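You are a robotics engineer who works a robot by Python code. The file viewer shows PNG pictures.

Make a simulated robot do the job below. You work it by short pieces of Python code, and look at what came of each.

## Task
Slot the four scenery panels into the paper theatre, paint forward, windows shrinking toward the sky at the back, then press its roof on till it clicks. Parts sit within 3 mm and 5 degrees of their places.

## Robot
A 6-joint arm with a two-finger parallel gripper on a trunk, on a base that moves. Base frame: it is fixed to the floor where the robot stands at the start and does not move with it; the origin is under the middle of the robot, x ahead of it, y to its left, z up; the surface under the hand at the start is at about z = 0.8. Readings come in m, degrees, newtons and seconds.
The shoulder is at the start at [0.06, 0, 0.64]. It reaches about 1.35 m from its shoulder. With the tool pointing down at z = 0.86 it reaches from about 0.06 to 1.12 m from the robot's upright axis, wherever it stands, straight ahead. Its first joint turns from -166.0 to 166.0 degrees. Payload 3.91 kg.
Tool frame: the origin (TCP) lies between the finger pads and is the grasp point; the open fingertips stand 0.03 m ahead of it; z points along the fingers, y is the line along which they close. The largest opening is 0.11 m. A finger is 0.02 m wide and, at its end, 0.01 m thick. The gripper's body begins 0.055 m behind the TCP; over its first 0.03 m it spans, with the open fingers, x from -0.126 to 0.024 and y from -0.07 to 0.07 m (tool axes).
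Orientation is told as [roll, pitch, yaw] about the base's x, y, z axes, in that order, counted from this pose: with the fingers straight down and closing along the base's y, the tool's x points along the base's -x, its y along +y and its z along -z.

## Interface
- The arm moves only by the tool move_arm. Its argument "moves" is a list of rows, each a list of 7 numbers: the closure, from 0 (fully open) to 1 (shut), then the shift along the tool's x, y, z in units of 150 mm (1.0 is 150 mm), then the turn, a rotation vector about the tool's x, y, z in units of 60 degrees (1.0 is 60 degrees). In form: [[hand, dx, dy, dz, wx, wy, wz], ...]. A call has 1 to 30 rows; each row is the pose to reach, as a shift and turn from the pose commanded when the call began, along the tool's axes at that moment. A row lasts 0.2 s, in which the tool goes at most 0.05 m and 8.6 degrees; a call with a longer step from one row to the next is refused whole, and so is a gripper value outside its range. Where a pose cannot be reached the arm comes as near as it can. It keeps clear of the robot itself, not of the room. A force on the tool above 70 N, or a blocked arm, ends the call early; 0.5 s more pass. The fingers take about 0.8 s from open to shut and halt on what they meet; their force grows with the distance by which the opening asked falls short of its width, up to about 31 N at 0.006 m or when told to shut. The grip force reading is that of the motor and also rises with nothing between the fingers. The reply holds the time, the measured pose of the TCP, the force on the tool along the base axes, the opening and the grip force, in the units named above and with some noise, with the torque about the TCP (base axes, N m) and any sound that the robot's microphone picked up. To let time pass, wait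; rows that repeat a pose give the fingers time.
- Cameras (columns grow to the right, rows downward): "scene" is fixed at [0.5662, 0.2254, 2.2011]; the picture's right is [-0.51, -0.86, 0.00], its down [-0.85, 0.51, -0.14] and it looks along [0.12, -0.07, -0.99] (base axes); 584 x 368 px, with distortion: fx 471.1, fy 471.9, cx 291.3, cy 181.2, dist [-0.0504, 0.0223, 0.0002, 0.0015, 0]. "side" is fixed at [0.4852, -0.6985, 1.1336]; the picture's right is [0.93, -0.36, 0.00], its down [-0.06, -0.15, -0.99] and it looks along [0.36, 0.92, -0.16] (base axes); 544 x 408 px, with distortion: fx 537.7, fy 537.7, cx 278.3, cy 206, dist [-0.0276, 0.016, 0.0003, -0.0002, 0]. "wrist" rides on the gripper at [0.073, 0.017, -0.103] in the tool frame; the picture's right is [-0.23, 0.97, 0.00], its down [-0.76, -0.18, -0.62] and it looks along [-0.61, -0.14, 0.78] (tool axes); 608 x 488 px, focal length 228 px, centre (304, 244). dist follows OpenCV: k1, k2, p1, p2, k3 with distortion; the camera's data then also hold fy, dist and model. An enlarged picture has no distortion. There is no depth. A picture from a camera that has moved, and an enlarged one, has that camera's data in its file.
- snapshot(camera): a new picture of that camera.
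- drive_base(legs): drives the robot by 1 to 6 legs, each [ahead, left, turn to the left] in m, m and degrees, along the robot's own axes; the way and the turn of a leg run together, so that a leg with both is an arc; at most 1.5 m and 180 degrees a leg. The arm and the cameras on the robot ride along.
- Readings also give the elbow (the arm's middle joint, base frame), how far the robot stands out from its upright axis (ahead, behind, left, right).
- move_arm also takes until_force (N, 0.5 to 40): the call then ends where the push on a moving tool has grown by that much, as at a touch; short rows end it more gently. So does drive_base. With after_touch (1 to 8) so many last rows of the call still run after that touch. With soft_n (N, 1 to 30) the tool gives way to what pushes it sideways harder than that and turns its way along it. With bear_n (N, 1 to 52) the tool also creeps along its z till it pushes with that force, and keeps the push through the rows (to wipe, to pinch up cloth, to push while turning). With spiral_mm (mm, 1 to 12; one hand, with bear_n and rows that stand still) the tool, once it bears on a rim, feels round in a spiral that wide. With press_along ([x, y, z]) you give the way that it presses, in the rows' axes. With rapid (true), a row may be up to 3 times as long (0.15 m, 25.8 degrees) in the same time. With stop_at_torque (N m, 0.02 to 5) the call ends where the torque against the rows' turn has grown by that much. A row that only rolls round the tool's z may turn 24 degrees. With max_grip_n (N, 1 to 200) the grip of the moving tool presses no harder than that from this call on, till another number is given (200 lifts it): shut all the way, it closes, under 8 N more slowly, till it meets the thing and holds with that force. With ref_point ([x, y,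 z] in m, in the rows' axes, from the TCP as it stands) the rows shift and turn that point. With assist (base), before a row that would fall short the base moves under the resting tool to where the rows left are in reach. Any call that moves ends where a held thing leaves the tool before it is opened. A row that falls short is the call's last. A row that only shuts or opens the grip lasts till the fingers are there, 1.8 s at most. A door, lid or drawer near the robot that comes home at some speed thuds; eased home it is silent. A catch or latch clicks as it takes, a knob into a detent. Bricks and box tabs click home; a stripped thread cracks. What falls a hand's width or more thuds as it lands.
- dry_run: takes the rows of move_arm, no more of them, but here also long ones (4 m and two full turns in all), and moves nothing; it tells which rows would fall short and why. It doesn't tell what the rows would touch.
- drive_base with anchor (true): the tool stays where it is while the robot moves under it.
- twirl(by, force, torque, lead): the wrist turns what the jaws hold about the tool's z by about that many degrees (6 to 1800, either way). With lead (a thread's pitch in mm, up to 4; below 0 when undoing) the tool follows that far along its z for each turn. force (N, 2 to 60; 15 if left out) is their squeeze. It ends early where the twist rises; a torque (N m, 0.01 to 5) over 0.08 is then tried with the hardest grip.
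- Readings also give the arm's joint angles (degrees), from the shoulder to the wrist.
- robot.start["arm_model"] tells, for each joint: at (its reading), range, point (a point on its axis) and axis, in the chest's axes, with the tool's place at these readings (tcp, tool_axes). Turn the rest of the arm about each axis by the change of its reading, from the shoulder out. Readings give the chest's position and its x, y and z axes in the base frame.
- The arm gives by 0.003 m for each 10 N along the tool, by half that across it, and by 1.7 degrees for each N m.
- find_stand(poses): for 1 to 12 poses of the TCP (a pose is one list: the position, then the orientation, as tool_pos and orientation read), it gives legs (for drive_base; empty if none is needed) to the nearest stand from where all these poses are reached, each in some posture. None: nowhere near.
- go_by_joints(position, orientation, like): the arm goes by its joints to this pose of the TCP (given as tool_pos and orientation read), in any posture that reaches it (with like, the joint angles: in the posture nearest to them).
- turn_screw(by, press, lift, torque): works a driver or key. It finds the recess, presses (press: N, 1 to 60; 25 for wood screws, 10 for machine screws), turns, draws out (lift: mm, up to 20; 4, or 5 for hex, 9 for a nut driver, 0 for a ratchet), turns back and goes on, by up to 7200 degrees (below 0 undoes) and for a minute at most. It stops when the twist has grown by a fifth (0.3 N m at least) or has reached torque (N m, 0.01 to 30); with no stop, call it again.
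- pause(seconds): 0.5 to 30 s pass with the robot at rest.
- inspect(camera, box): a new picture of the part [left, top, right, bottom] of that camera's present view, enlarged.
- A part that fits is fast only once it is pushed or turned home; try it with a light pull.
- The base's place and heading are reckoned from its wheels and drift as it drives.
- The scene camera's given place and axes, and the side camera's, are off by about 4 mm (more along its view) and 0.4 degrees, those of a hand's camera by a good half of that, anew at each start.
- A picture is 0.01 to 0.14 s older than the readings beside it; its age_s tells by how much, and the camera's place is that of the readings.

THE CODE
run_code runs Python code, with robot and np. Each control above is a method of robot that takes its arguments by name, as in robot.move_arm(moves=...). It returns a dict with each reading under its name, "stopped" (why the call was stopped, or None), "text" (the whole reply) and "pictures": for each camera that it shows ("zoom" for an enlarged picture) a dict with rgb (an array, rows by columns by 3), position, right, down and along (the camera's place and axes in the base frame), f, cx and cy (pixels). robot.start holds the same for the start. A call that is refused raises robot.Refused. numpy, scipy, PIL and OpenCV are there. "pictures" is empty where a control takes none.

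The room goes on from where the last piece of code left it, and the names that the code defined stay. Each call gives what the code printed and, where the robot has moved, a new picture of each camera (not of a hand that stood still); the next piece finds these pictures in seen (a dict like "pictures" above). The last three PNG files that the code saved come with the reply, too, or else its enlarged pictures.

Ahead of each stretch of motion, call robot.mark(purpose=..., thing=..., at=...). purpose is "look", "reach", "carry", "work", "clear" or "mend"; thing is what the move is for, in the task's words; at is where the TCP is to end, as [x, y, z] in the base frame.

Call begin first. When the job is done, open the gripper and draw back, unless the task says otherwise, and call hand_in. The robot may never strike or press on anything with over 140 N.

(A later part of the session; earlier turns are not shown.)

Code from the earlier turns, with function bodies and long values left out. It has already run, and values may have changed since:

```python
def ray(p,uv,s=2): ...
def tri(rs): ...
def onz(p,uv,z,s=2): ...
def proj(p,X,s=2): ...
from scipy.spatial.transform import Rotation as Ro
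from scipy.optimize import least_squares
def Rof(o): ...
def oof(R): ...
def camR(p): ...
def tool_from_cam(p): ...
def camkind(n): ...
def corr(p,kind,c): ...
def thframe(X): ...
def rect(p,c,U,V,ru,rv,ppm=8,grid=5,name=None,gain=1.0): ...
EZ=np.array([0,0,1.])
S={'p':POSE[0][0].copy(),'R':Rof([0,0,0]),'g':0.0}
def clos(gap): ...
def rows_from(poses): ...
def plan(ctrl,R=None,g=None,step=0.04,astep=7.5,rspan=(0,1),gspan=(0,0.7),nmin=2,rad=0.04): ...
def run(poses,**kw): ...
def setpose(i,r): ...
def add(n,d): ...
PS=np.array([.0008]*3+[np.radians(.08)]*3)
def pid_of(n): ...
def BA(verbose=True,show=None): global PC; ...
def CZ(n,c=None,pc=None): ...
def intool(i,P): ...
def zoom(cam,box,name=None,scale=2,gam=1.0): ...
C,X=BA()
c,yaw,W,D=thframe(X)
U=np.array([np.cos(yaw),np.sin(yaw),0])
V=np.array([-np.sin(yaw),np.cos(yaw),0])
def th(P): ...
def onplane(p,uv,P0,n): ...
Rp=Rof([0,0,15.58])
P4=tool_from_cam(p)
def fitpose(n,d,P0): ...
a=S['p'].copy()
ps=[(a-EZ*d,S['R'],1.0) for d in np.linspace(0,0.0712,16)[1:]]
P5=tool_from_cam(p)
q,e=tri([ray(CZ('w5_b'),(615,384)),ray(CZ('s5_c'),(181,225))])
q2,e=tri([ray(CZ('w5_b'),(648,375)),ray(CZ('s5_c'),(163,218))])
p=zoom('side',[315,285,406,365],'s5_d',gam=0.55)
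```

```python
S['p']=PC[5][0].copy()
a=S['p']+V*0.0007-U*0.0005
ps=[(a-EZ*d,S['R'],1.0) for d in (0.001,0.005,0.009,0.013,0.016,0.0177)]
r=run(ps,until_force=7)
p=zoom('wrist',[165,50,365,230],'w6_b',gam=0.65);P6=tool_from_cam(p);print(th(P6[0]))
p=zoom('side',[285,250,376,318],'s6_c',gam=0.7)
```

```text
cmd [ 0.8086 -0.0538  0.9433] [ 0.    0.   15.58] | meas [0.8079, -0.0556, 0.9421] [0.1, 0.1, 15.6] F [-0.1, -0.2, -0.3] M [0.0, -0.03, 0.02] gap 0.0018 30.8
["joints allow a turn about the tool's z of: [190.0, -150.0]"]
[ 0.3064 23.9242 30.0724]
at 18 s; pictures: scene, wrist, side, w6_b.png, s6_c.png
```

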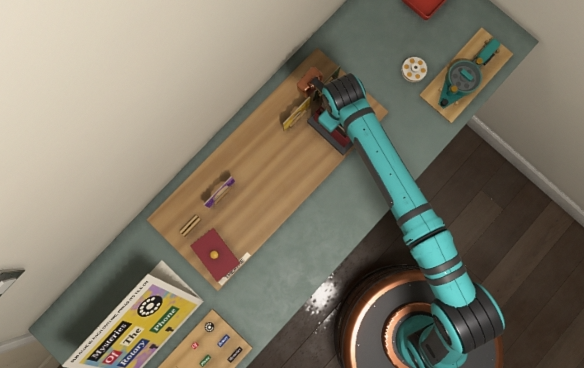

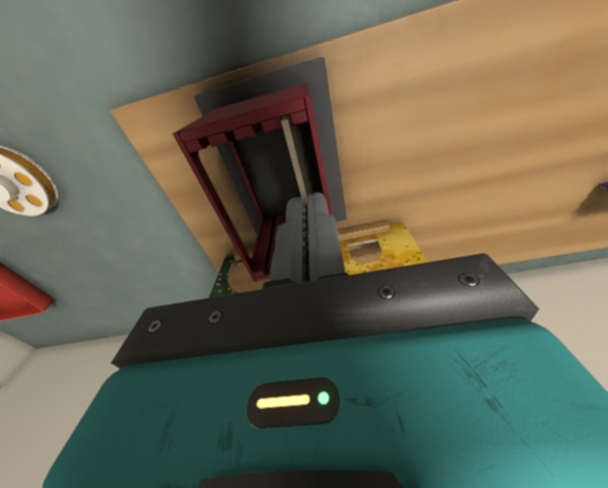

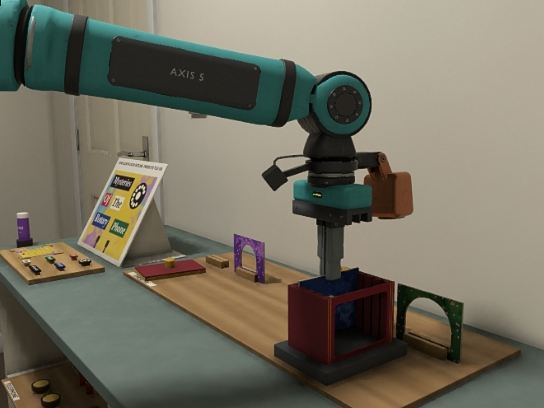

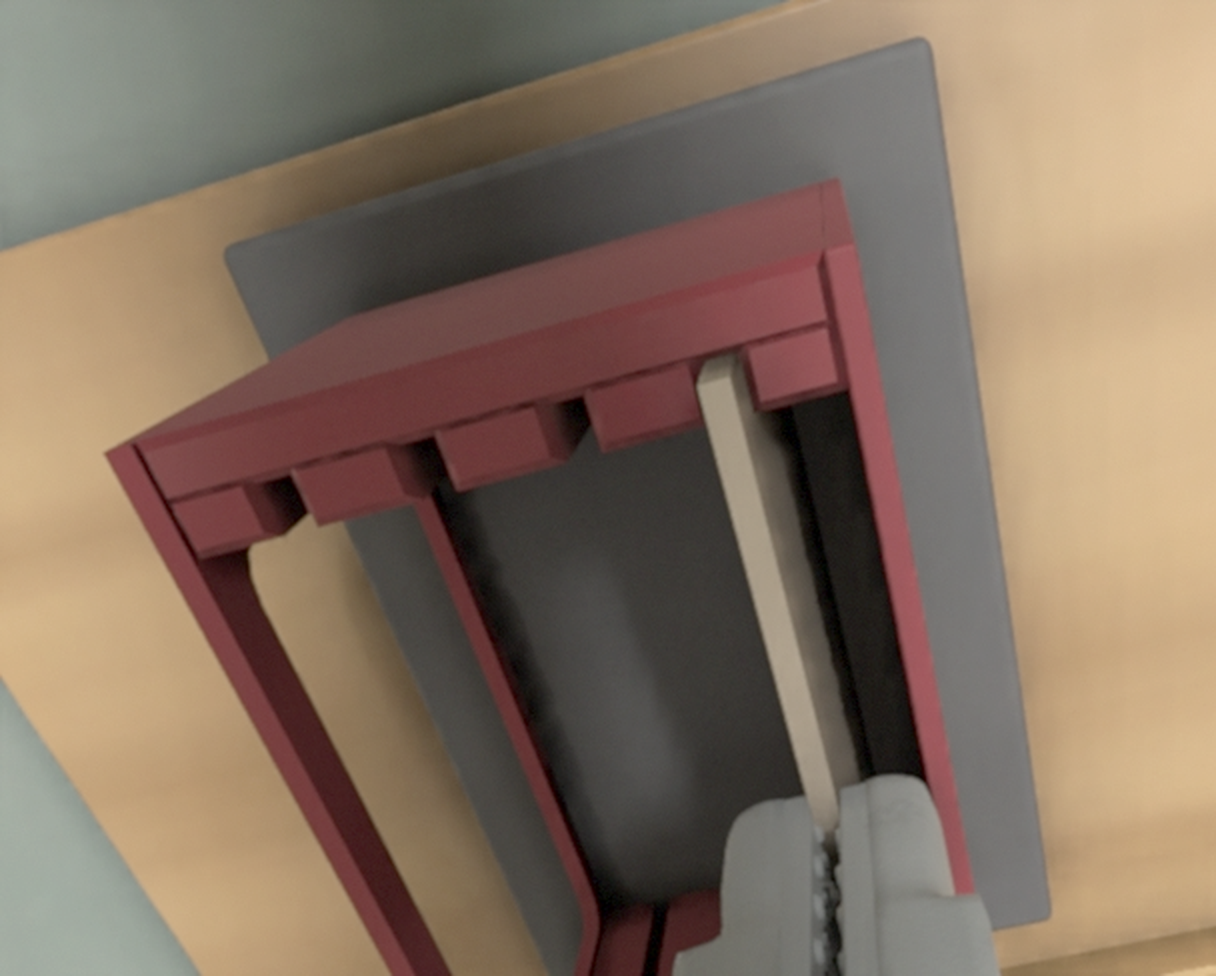

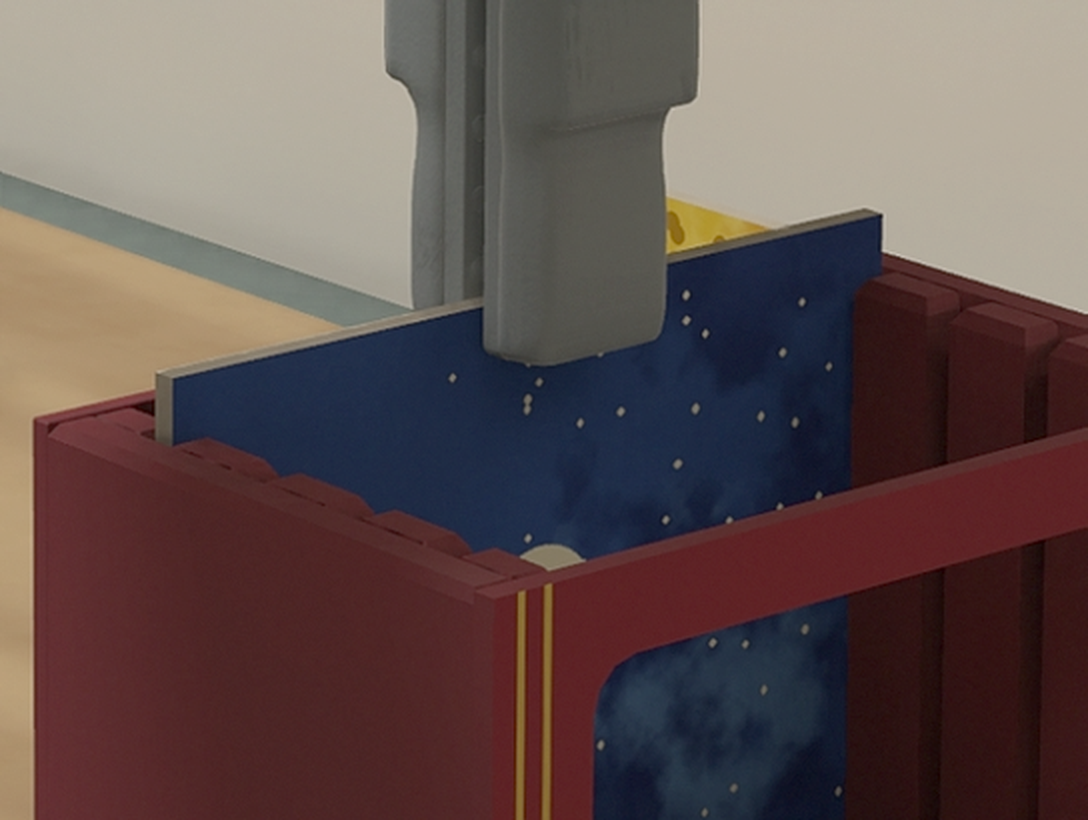

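```python
print(fitpose('w6_b',{'th_fn':(106,454),'th_bn':(855,243),'th_bn0':(837,178)},(P6[0],S['R'])),th(PC[6][0]),oof(PC[6][1]))
q,e=tri([ray(CZ('w6_b'),(696,384)),ray(CZ('s6_c'),(174,378))]);print(th(q),e,intool(6,q)*1000)
for uv in[(490,353),(505,359)]: print(th(onplane(CZ('s6_c'),uv,PC[6][0]-U*0.0098,U)))
print(th(onplane(CZ('s6_c'),(600,353),PC[6][0]-V*0.0095,V)))
print(th(onplane(CZ('s6_c'),(413,290),PC[6][0]-U*0.009,U)))
for uv in[(531,361),(524,352),(256,624),(264,631)]: print(th(onz(CZ('t_p1'),uv,X['y_L'][2])))
for uv in[(846,41),(838,34),(573,302),(581,309)]: print(th(onz(CZ('t_p1'),uv,X['y_L'][2])))
for k in('y_L','g_L','g_R','p_L','p_R','b_L','b_R'):print(k,th(X[k]))
```

```text
[-0.6906  0.4738 -0.7832 -0.0886  2.092  -0.0011] [ 0.6472 23.5361 31.2461] [ 0.0441 -0.0026 15.587 ]
[-54.8429  22.0006   7.3186] [np.float64(5.428196213592101e-05), np.float64(5.428196213589657e-05)] [55.4906 -1.5722 23.9238]
[-9.1528 21.1065  1.9165]
[-9.1528 18.5358  1.8247]
[ 1.3475 14.0361  1.6645]
[-8.3528 35.4855  5.8947]
[104.8358  14.0026 -19.0723]
[108.0649  13.468  -19.0723]
[107.707  122.2886 -19.0723]
[104.7017 122.1836 -19.0723]
[ 105.2933 -116.2146  -19.0723]
[ 108.3523 -116.1595  -19.0723]
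[108.1851  -6.6774 -19.0723]
[105.1507  -6.7556 -19.0723]
y_L [104.4543 122.2865 -19.0723]
g_L [105.0814  -6.752  -19.0619]
g_R [ 105.4545 -116.0769  -19.0938]
p_L [102.6978 440.5933 -19.2191]
p_R [103.3521 331.5521 -18.9962]
b_L [102.2511 570.1827 -19.2406]
b_R [102.8958 460.9631 -19.1212]
at 18 s; pictures: none, as the robot has not moved
```

```python
S['p']=PC[6][0].copy()
robot.mark(purpose='clear',thing='blue sky panel',at=[float(a) for a in S['p']])
r=run([(S['p'],S['R'],clos(0.012))])
p=zoom('side',[285,255,400,365],'s7_c',gam=0.7)
p=zoom('wrist',[165,50,365,230],'w7_b',gam=0.65)
```

```text
cmd [ 0.8085 -0.0541  0.9436] [ 0.    0.   15.58] | meas [0.8081, -0.0552, 0.9417] [0.1, 0.2, 15.6] F [-0.6, 0.3, 0.0] M [0.0, 0.0, -0.03] gap 0.0118 0.0
['mean force: [-0.1, 0.06, -0.25]', "joints allow a turn about the tool's z of: [190.0, -150.0]"]
at 18 s; pictures: scene, wrist, side, s7_c.png, w7_b.png
```

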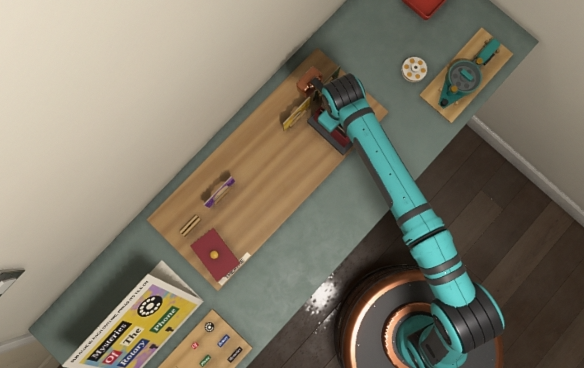

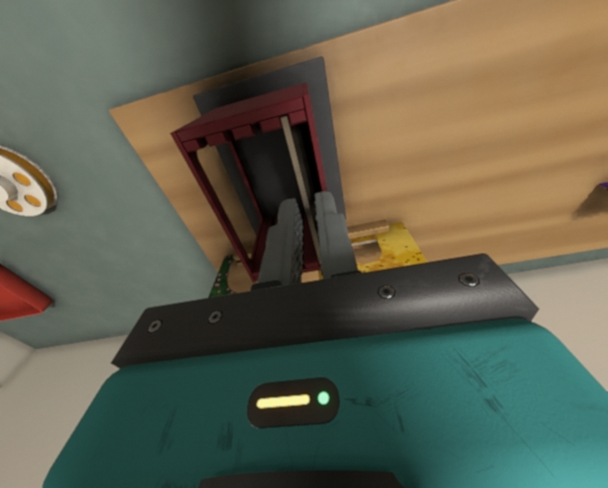

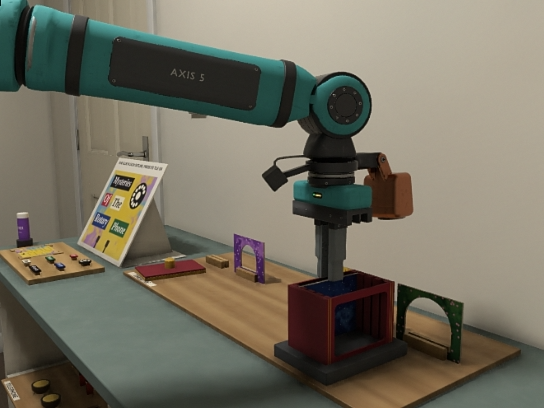

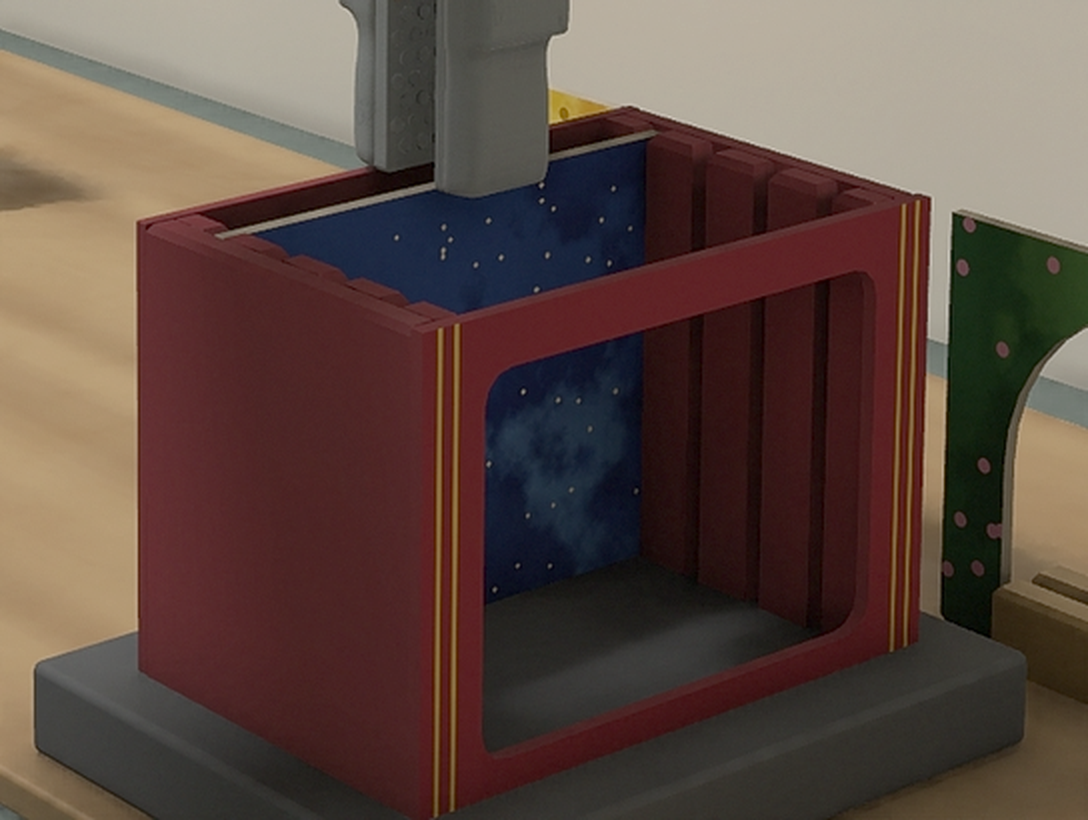

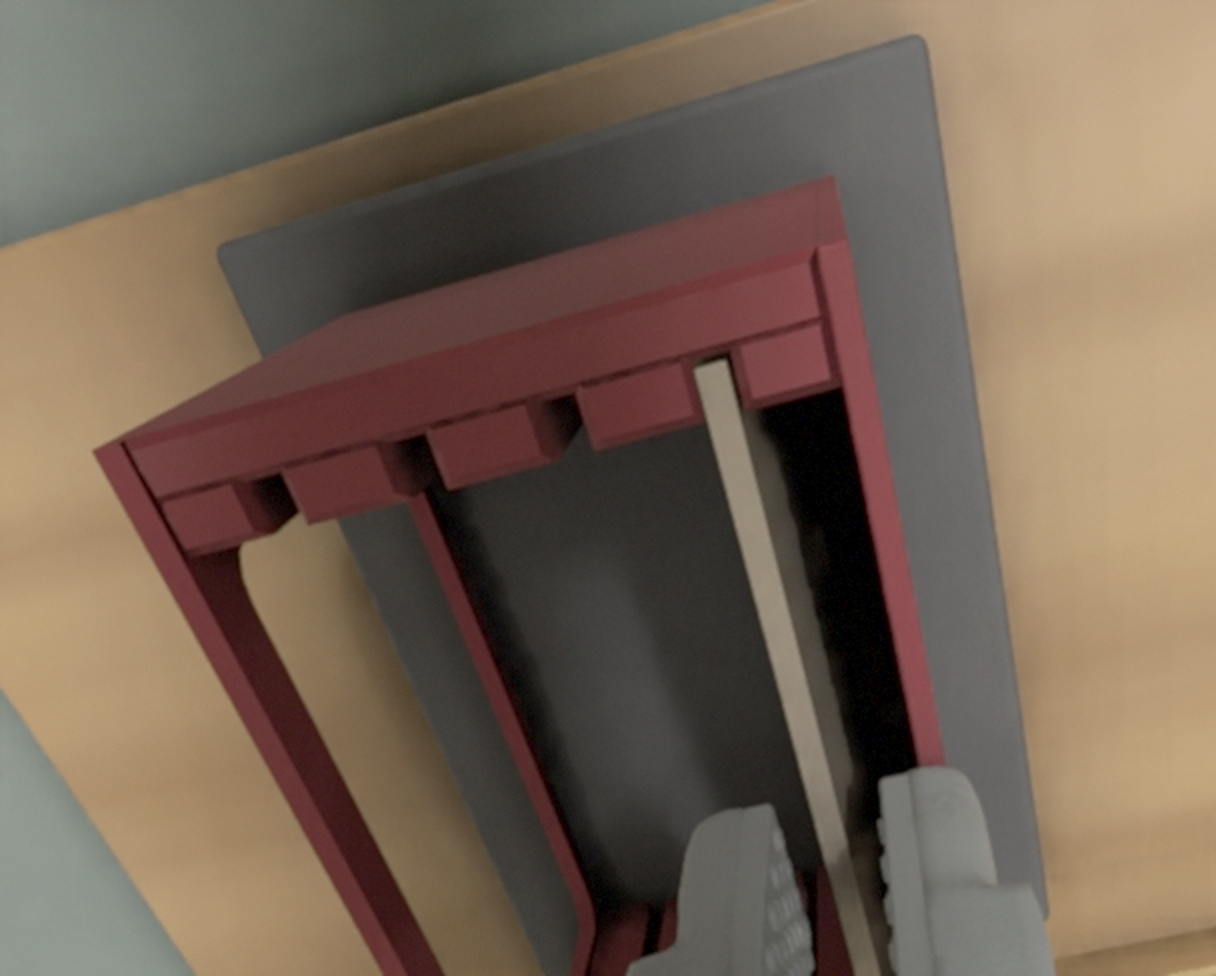

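```python
def TH(u,v,z): return c+U*u/1000+V*v/1000+EZ*z/1000
print(fitpose('w7_b',{'th_fn':(94,452),'th_bn':(848,240),'th_bn0':(834,176)},(P6[0],S['R'])),th(PC[7][0]),oof(PC[7][1]))
S['p']=PC[7][0].copy()
g=TH(106.3,68.0,-19.1+23)
robot.mark(purpose='reach',thing='yellow panel (smallest window)',at=[float(a) for a in g])
ps=plan([S['p']+EZ*0.03,g+EZ*0.05,g],Rof([0,0,15.8-90]),clos(0.018),rspan=(0.03,0.85),gspan=(0.1,0.6),step=0.03,astep=8,rad=0.03)
print(len(ps));r=run(ps)
p=zoom('wrist',[230,75,400,250],'w8_a',gam=0.8);P8=tool_from_cam(p);print(th(P8[0]))
p=zoom('side',[310,225,401,293],'s8_a',gam=0.8)
```

```text
[ 0.0214  0.723  -0.5176 -0.2332  0.9838 -0.2721] [ 1.1134 24.1157 30.4208] [ 0.0258  0.0026 15.6056]
17
cmd [0.8983 0.0171 0.9162] [  0.    0.  -74.2] | meas [0.8967, 0.0141, 0.9177] [-0.3, 0.1, -74.1] F [-0.3, 0.3, -0.3] M [0.0, 0.02, 0.02] gap 0.0177 0.1
["joints allow a turn about the tool's z of: [90.0, -240.0]"]
[105.5785  67.981    4.2925]
at 22 s; pictures: scene, wrist, side, w8_a.png, s8_a.png
```

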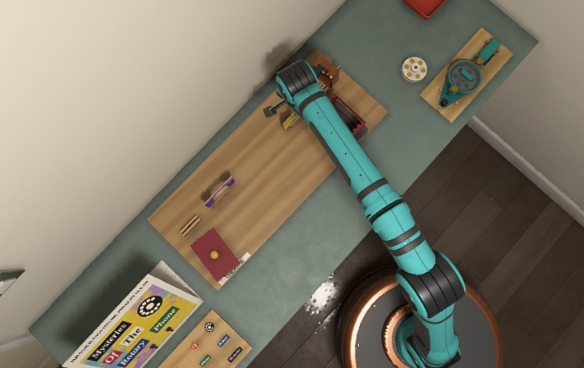

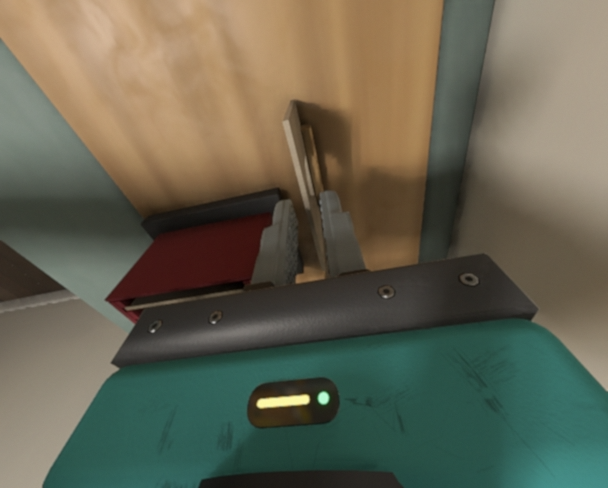

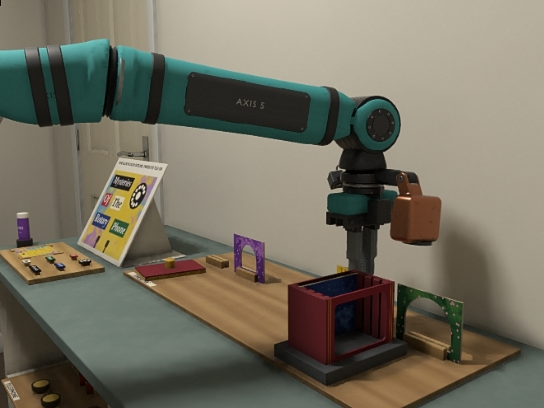

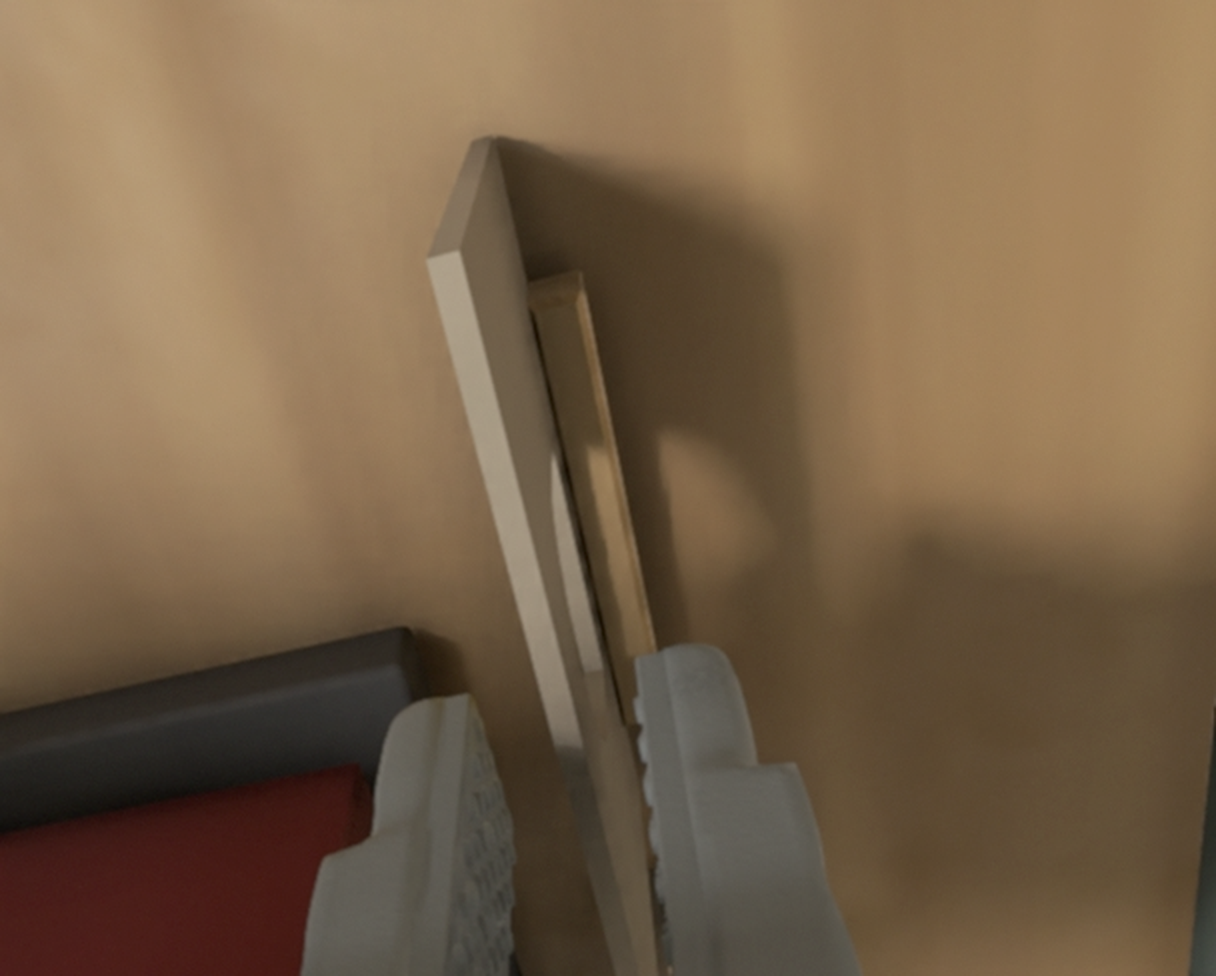

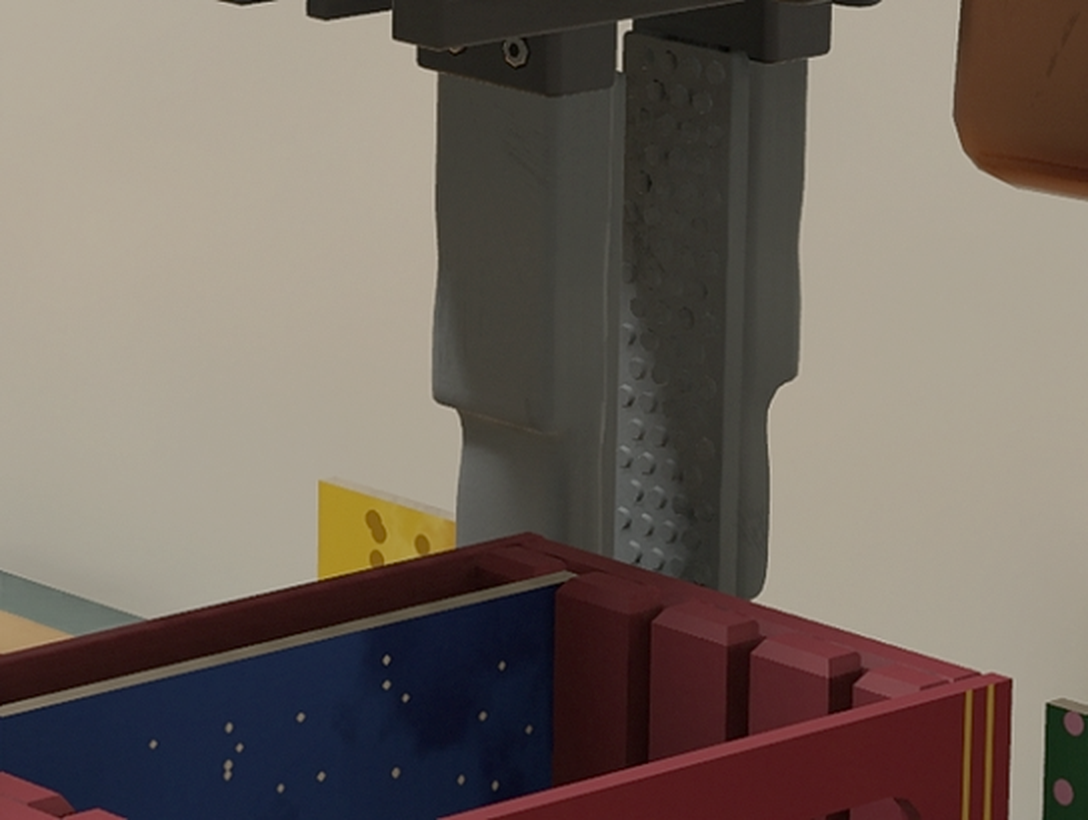

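```python
r=run([(S['p'],S['R'],1.0)])
assert 0.001<r['finger_gap']<0.004
def carry(v,thing,zend):
    robot.mark(purpose='carry',thing=thing,at=[float(a) for a in TH(0.5,v,zend)])
    t=TH(0.5,v,109+5)
    a=S['p'].copy();a[2]=c[2]+0.140;b=t.copy();b[2]=a[2]
    L1=a[2]-S['p'][2];L=L1+np.linalg.norm(a-b)+0.026-0.02
    ps=plan([a,b,t],Rof([0,0,15.58]),rspan=((L1-0.03)/L,0.96),step=0.045,astep=8.4,rad=0.028)
    print(len(ps));return ps
ps=carry(8,'yellow panel (smallest window)',23)
for p_,R_,g_ in ps: print(th(p_).round(0),oof(R_)[2].round(0))
```

```text
cmd [0.8983 0.0171 0.9162] [  0.    0.  -74.2] | meas [0.8973, 0.0161, 0.9166] [0.0, -0.2, -74.2] F [0.4, -0.8, 0.7] M [0.01, 0.0, -0.01] gap 0.0017 31.1
['mean force: [0.5, 0.0, 0.41]', "joints allow a turn about the tool's z of: [90.0, -240.0]"]
23
[106.  68.   7.] -74.0
[106.  68.  13.] -74.0
[106.  68.  22.] -74.0
[106.  68.  33.] -74.0
[106.  68.  47.] -74.0
[106.  68.  61.] -74.0
[106.  68.  75.] -74.0
[106.  68.  89.] -74.0
[106.  68. 103.] -74.0
[106.  68. 116.] -71.0
[103.  66. 129.] -63.0
[ 93.  61. 138.] -54.0
[ 82.  54. 140.] -46.0
[ 70.  47. 140.] -38.0
[ 58.  40. 140.] -29.0
[ 46.  34. 140.] -21.0
[ 34.  27. 140.] -13.0
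[ 22.  20. 140.] -4.0
[ 10.  13. 138.] 4.0
[  1.   9. 131.] 11.0
[  1.   8. 123.] 16.0
[  1.   8. 117.] 16.0
[  1.   8. 114.] 16.0
at 23 s; pictures: scene, wrist, side
```

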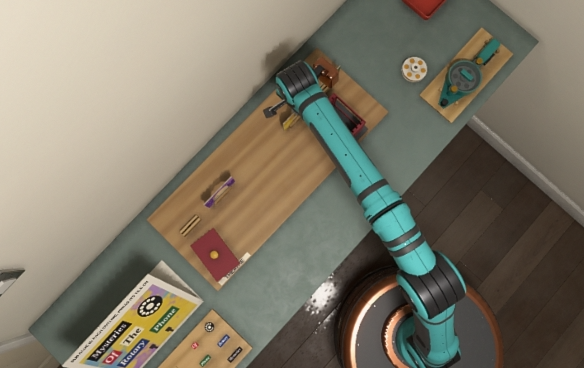

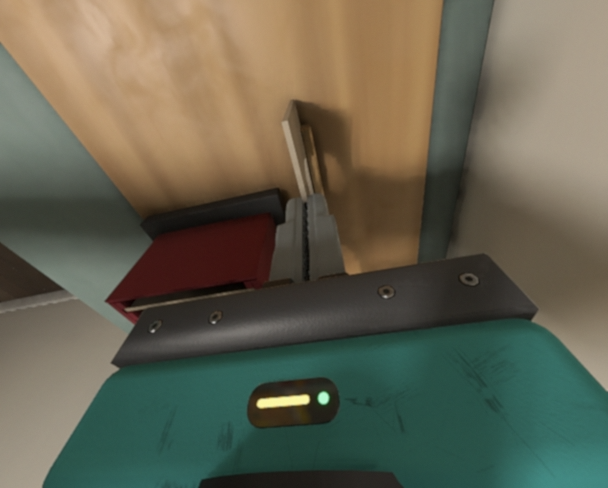

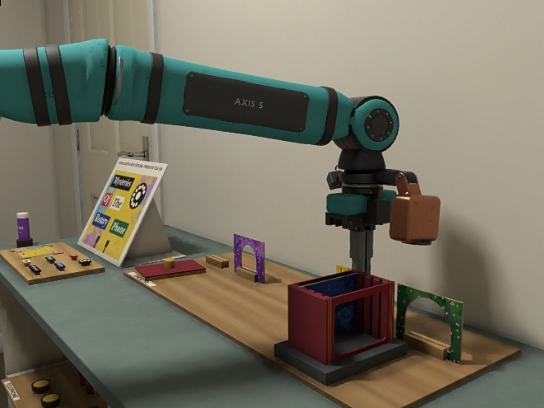

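```python
ps=[ps[i] for i in (1,3,5,7)]+ps[9:]
r=run(ps)
p=zoom('wrist',[225,66,330,146],'w9_b',gam=0.65);P9=tool_from_cam(p);print(th(P9[0]))
p=zoom('side',[290,200,381,295],'s9_c',gam=0.7)
```

```text
cmd [ 0.8125 -0.0691  1.0263] [ 0.    0.   15.58] | meas [0.8113, -0.0705, 1.0274] [0.1, 0.1, 15.4] F [-0.5, 0.5, 0.0] M [-0.01, 0.01, -0.01] gap 0.0017 30.8
["joints allow a turn about the tool's z of: [190.0, -150.0]"]
[  0.4124   6.2508 113.4927]
at 27 s; pictures: scene, wrist, side, w9_b.png, s9_c.png
```

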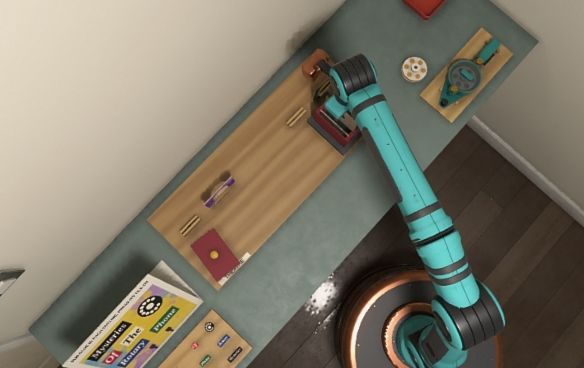

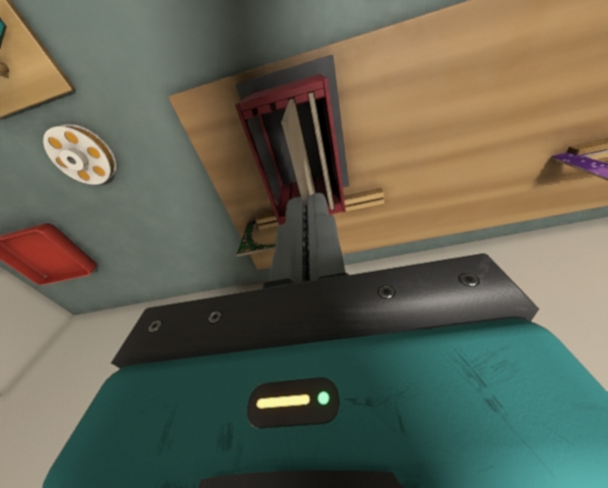

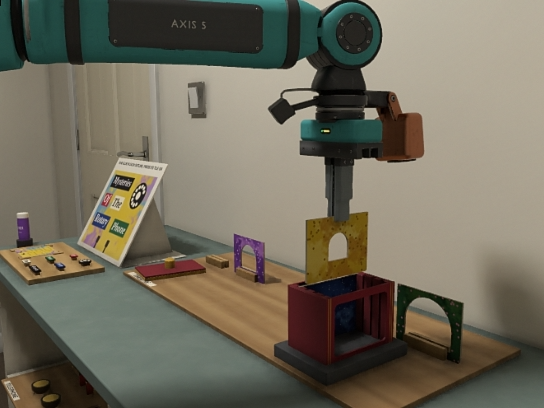

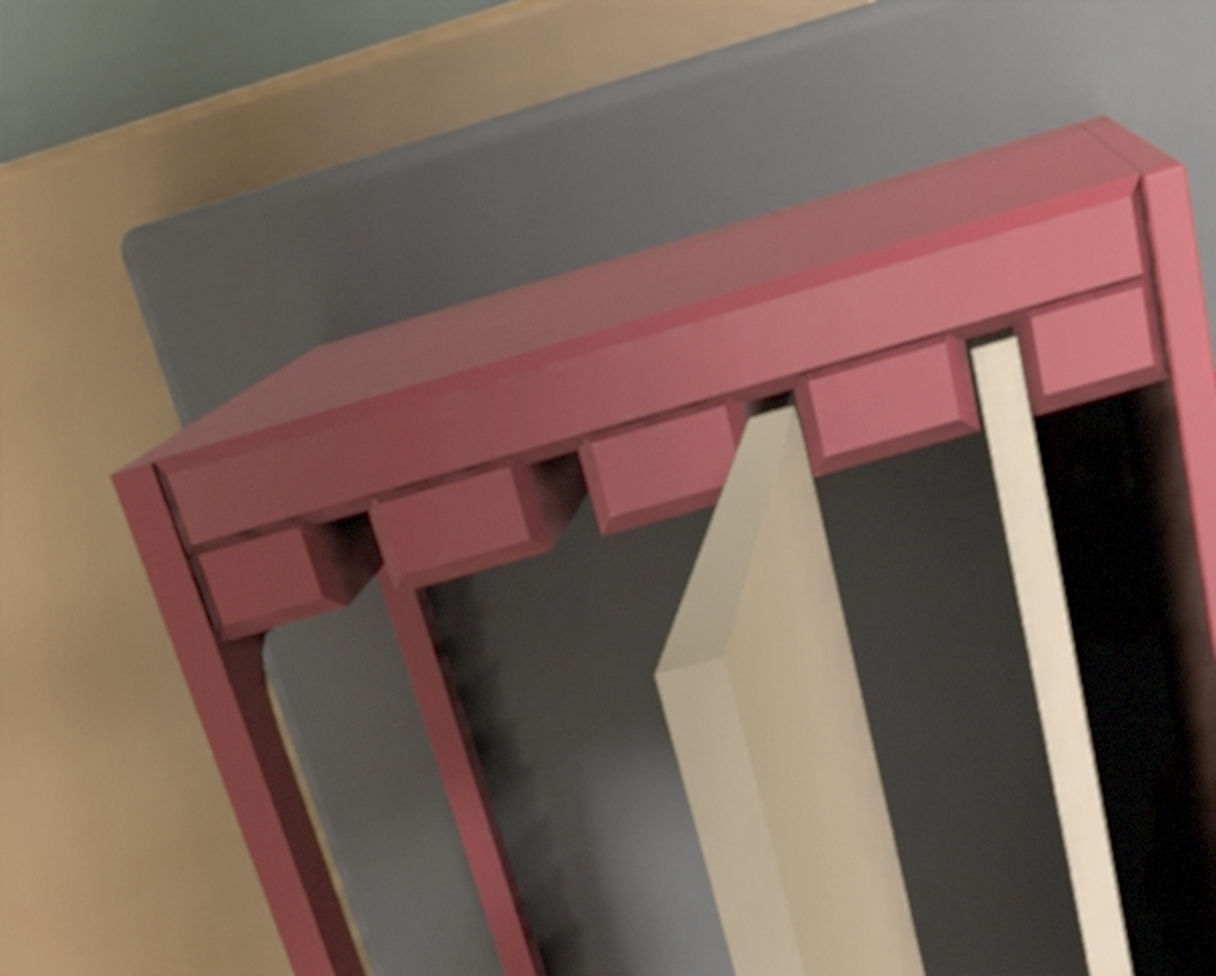

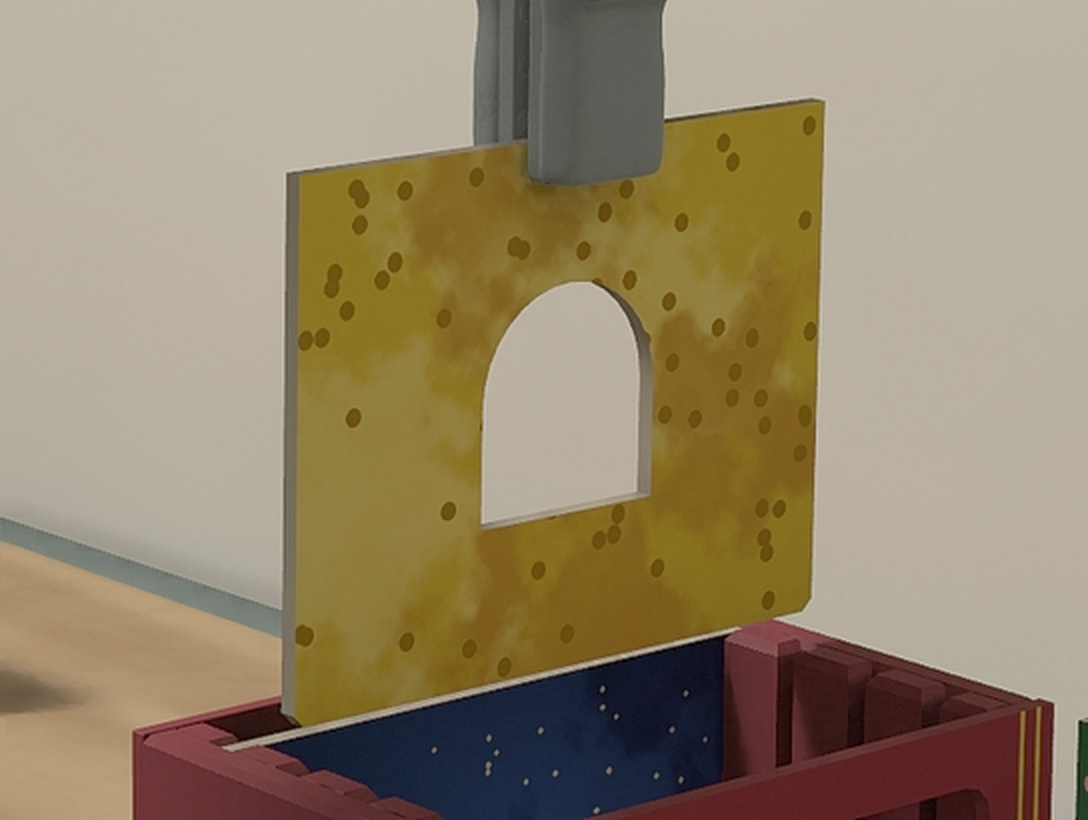

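```python
def meas(i,wn,sn,thp,Pc,pairs,far):
    print(fitpose(wn,thp,(Pc[0],S['R'])),th(PC[i][0]),oof(PC[i][1]))
    Q=[]
    for a,b in pairs:
        q,e=tri([ray(CZ(wn),a),ray(CZ(sn),b)]);Q.append(q);print(th(q),round(e[0]*1000,2),intool(i,q)*1000)
    for uv in far: print('far',th(onplane(CZ(sn),uv,Q[0],PC[i][1][:,1])))
    return Q
Q=meas(9,'w9_b','s9_c',{'th_fn':(110,476),'th_bn':(1185,164),'th_bn0':(1106,116)},P9,
 [((654,677),(299,175)),((724,654),(286,173)),((750,418),(295,716)),((793,405),(282,712))],[(825,100),(811,598),(804,611)])
# top edge direction in the wrist picture
for uv in[(654,677),(736,975),(724,654),(800,975)]: print(th(onz(CZ('w9_b'),uv,Q[0][2])))
for uv in[(971,346),(1016,336),(1086,975),(1131,975)]: print('blue',th(onz(CZ('w9_b'),uv,c[2]-0.001)))
```

```text
[-0.1864  0.2647 -0.0099  0.1611  0.8184 -0.6162] [  0.2865   8.0651 113.9338] [ 0.0793  0.0346 15.5731]
[-54.7821   6.6657  91.3123] 0.0 [55.0541 -1.4622 22.6528]
[-54.8291   9.7629  91.1454] 0.1 [55.1028  1.6346 22.824 ]
[-55.0945   7.0743   8.6957] 0.09 [ 55.3169  -1.1682 105.27  ]
[-55.1351  10.0836   8.5888] 0.08 [ 55.359    1.841  105.3811]
far [54.9936  6.6035 90.8002]
far [54.2273  6.7184  8.0565]
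far [52.6629  6.722   6.1298]
[-54.7838   6.667   91.3123]
[-42.1445   6.7431  91.3123]
[-54.9329   9.8386  91.3123]
[-41.4596   9.5999  91.3123]
blue [-54.7788  22.4962  -1.    ]
blue [-54.6203  25.6601  -1.    ]
blue [-11.8082  22.1867  -1.    ]
blue [-10.9754  25.6606  -1.    ]
at 27 s; pictures: none, as the robot has not moved
```

```python
S['p']=PC[9][0].copy()
a=S['p']-U*0.00015-V*0.0002
Rn=Ro.from_rotvec(-V*np.radians(0.25)).as_matrix()@S['R']
ds=[0.002,0.004,0.006,0.008,0.011]+list(np.linspace(0.016,0.088,16))+[0.090,0.0915]
r=run([(a-EZ*d,Rn,1.0) for d in ds],until_force=7);S['R']=Rn
p=zoom('wrist',[185,45,385,225],'w10_b',gam=0.65);P10=tool_from_cam(p);print(th(P10[0]))
p=zoom('side',[285,255,400,365],'s10_c',gam=0.7)
```

```text
cmd [ 0.8122 -0.0693  0.9348] [ 0.0001 -0.25   15.58  ] | meas [0.8121, -0.0706, 0.9362] [-0.1, -0.2, 15.5] F [0.3, -1.0, 0.4] M [-0.01, -0.01, -0.03] gap 0.0017 31.4
["joints allow a turn about the tool's z of: [190.0, -150.0]"]
[-1.1666  6.1022 23.4796]
at 32 s; pictures: scene, wrist, side, w10_b.png, s10_c.png
```

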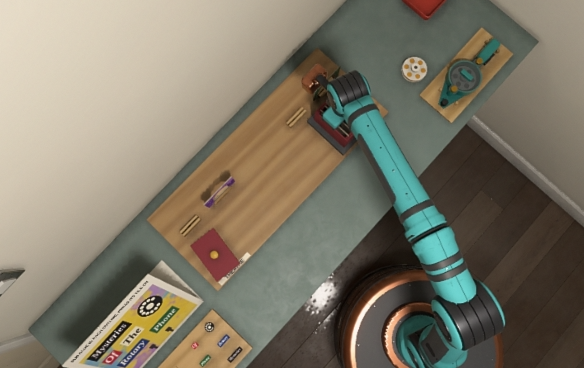

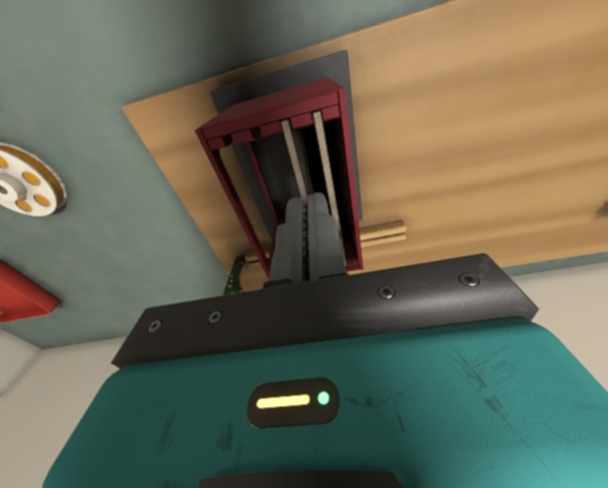

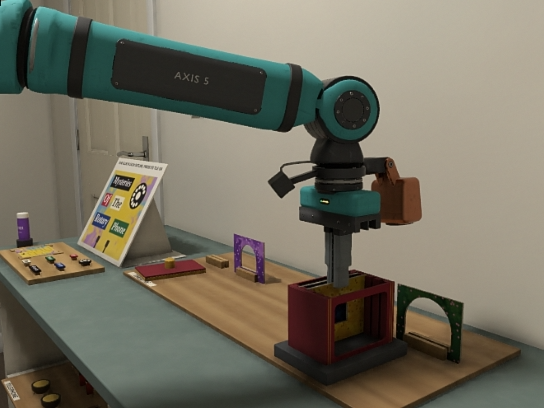

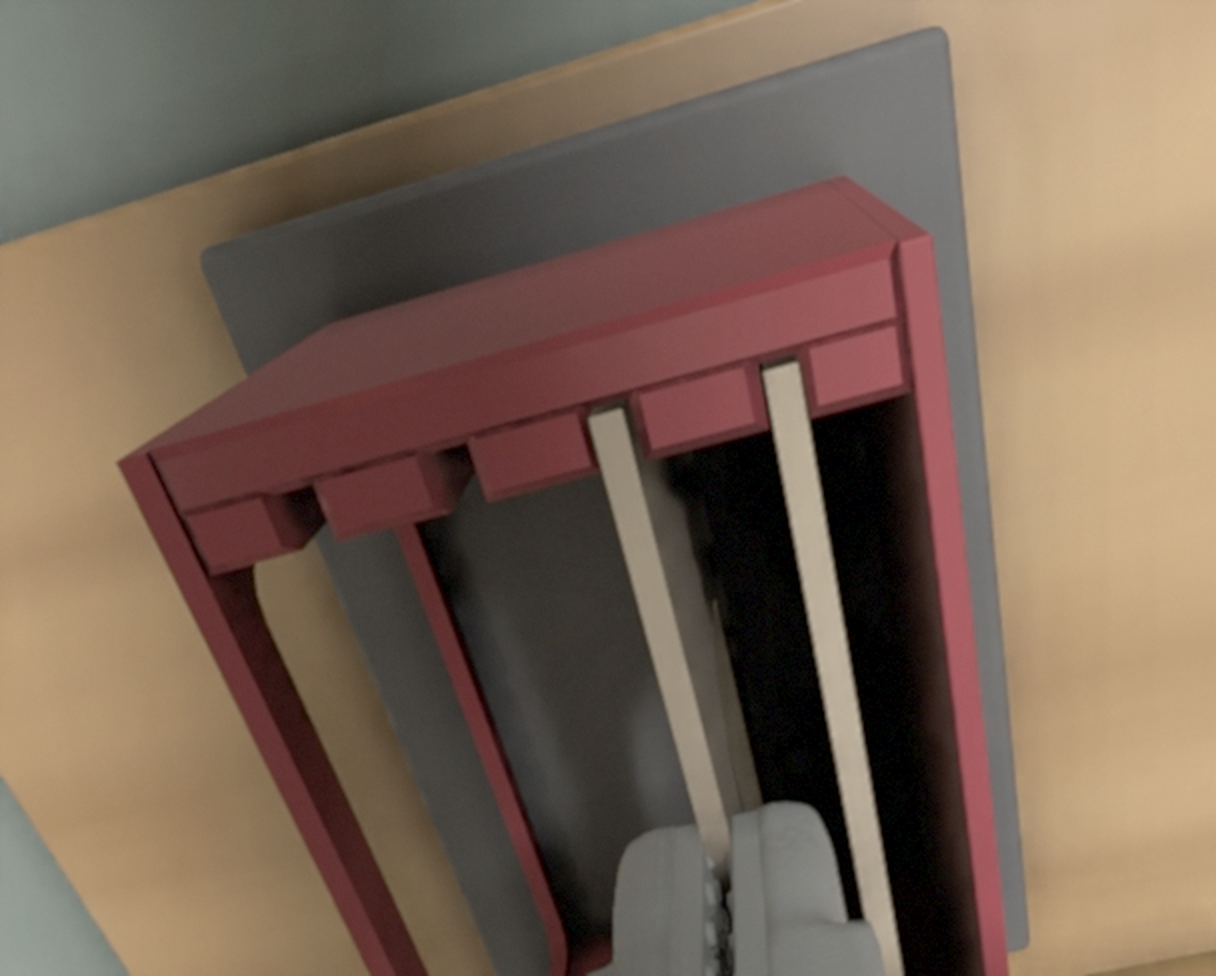

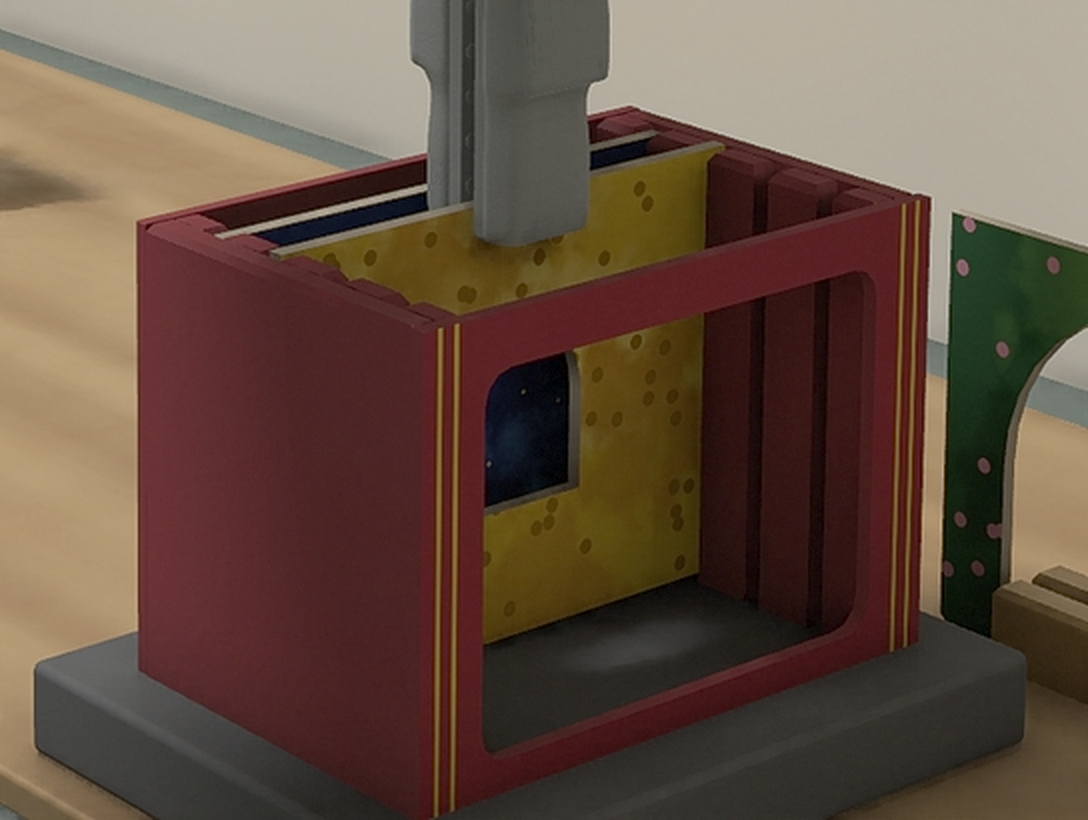

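```python
print(fitpose('w10_b',{'th_fn':(117,463),'th_bn':(933,234),'th_bn0':(845,176)},(P10[0],S['R'])),th(PC[10][0]),oof(PC[10][1]),th(S['p']))
robot.mark(purpose='clear',thing='yellow panel (smallest window)',at=[float(a) for a in S['p']+EZ*0.02])
r=run([(S['p'],S['R'],clos(0.0056))])
assert r['stopped'] is None and r['finger_gap']>0.004 and np.linalg.norm(r['wrist_force'])<4
g=TH(104.5,386.1,-19.1+23)+np.array([-0.0005,0.0015,0])
robot.mark(purpose='reach',thing='purple panel (middle window)',at=[float(a) for a in g])
p0=S['p'].copy()
lead=[(p0+EZ*0.005,S['R'],S['g']),(p0+EZ*0.016,S['R'],S['g'])]
S['p']=p0+EZ*0.016
ps=plan([p0+EZ*0.065,g+EZ*0.075,g],Rof([0,0,15.9-90]),clos(0.018),rspan=(0.04,0.88),gspan=(0.1,0.6),step=0.045,astep=8.3,rad=0.035)
S['p']=p0
print(len(ps));r=run(lead+ps)
p=zoom('wrist',[230,75,400,250],'w11_a',gam=0.8);P11=tool_from_cam(p);print(th(P11[0]))
p=zoom('side',[205,215,296,283],'s11_a',gam=0.8)
p=zoom('side',[285,255,400,365],'s11_c',gam=0.7)
```

```text
[-0.1084  0.2371  0.5124 -0.1579  0.0688  0.4169] [ 0.0588  7.3659 24.0267] [ 0.0029 -0.2649 15.5677] [ 0.1365  7.8651 22.4338]
cmd [ 0.8122 -0.0693  0.9348] [ 0.0001 -0.25   15.58  ] | meas [0.8128, -0.0703, 0.9345] [-0.1, -0.1, 15.4] F [-0.1, 0.5, 0.5] M [0.0, -0.03, 0.03] gap 0.0055 0.0
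['mean force: [0.12, -0.45, -0.11]', "joints allow a turn about the tool's z of: [190.0, -150.0]"]
16
cmd [0.8105 0.3245 0.9162] [  0.    0.  -74.1] | meas [0.8098, 0.3237, 0.9148] [0.0, -0.1, -74.0] F [0.2, -0.2, -1.0] M [-0.01, -0.02, 0.01] gap 0.0174 0.0
["joints allow a turn about the tool's z of: [70.0, -270.0]"]
[103.2929 387.3556   2.8414]
at 37 s; pictures: scene, wrist, side, w11_a.png, s11_a.png, s11_c.png
```

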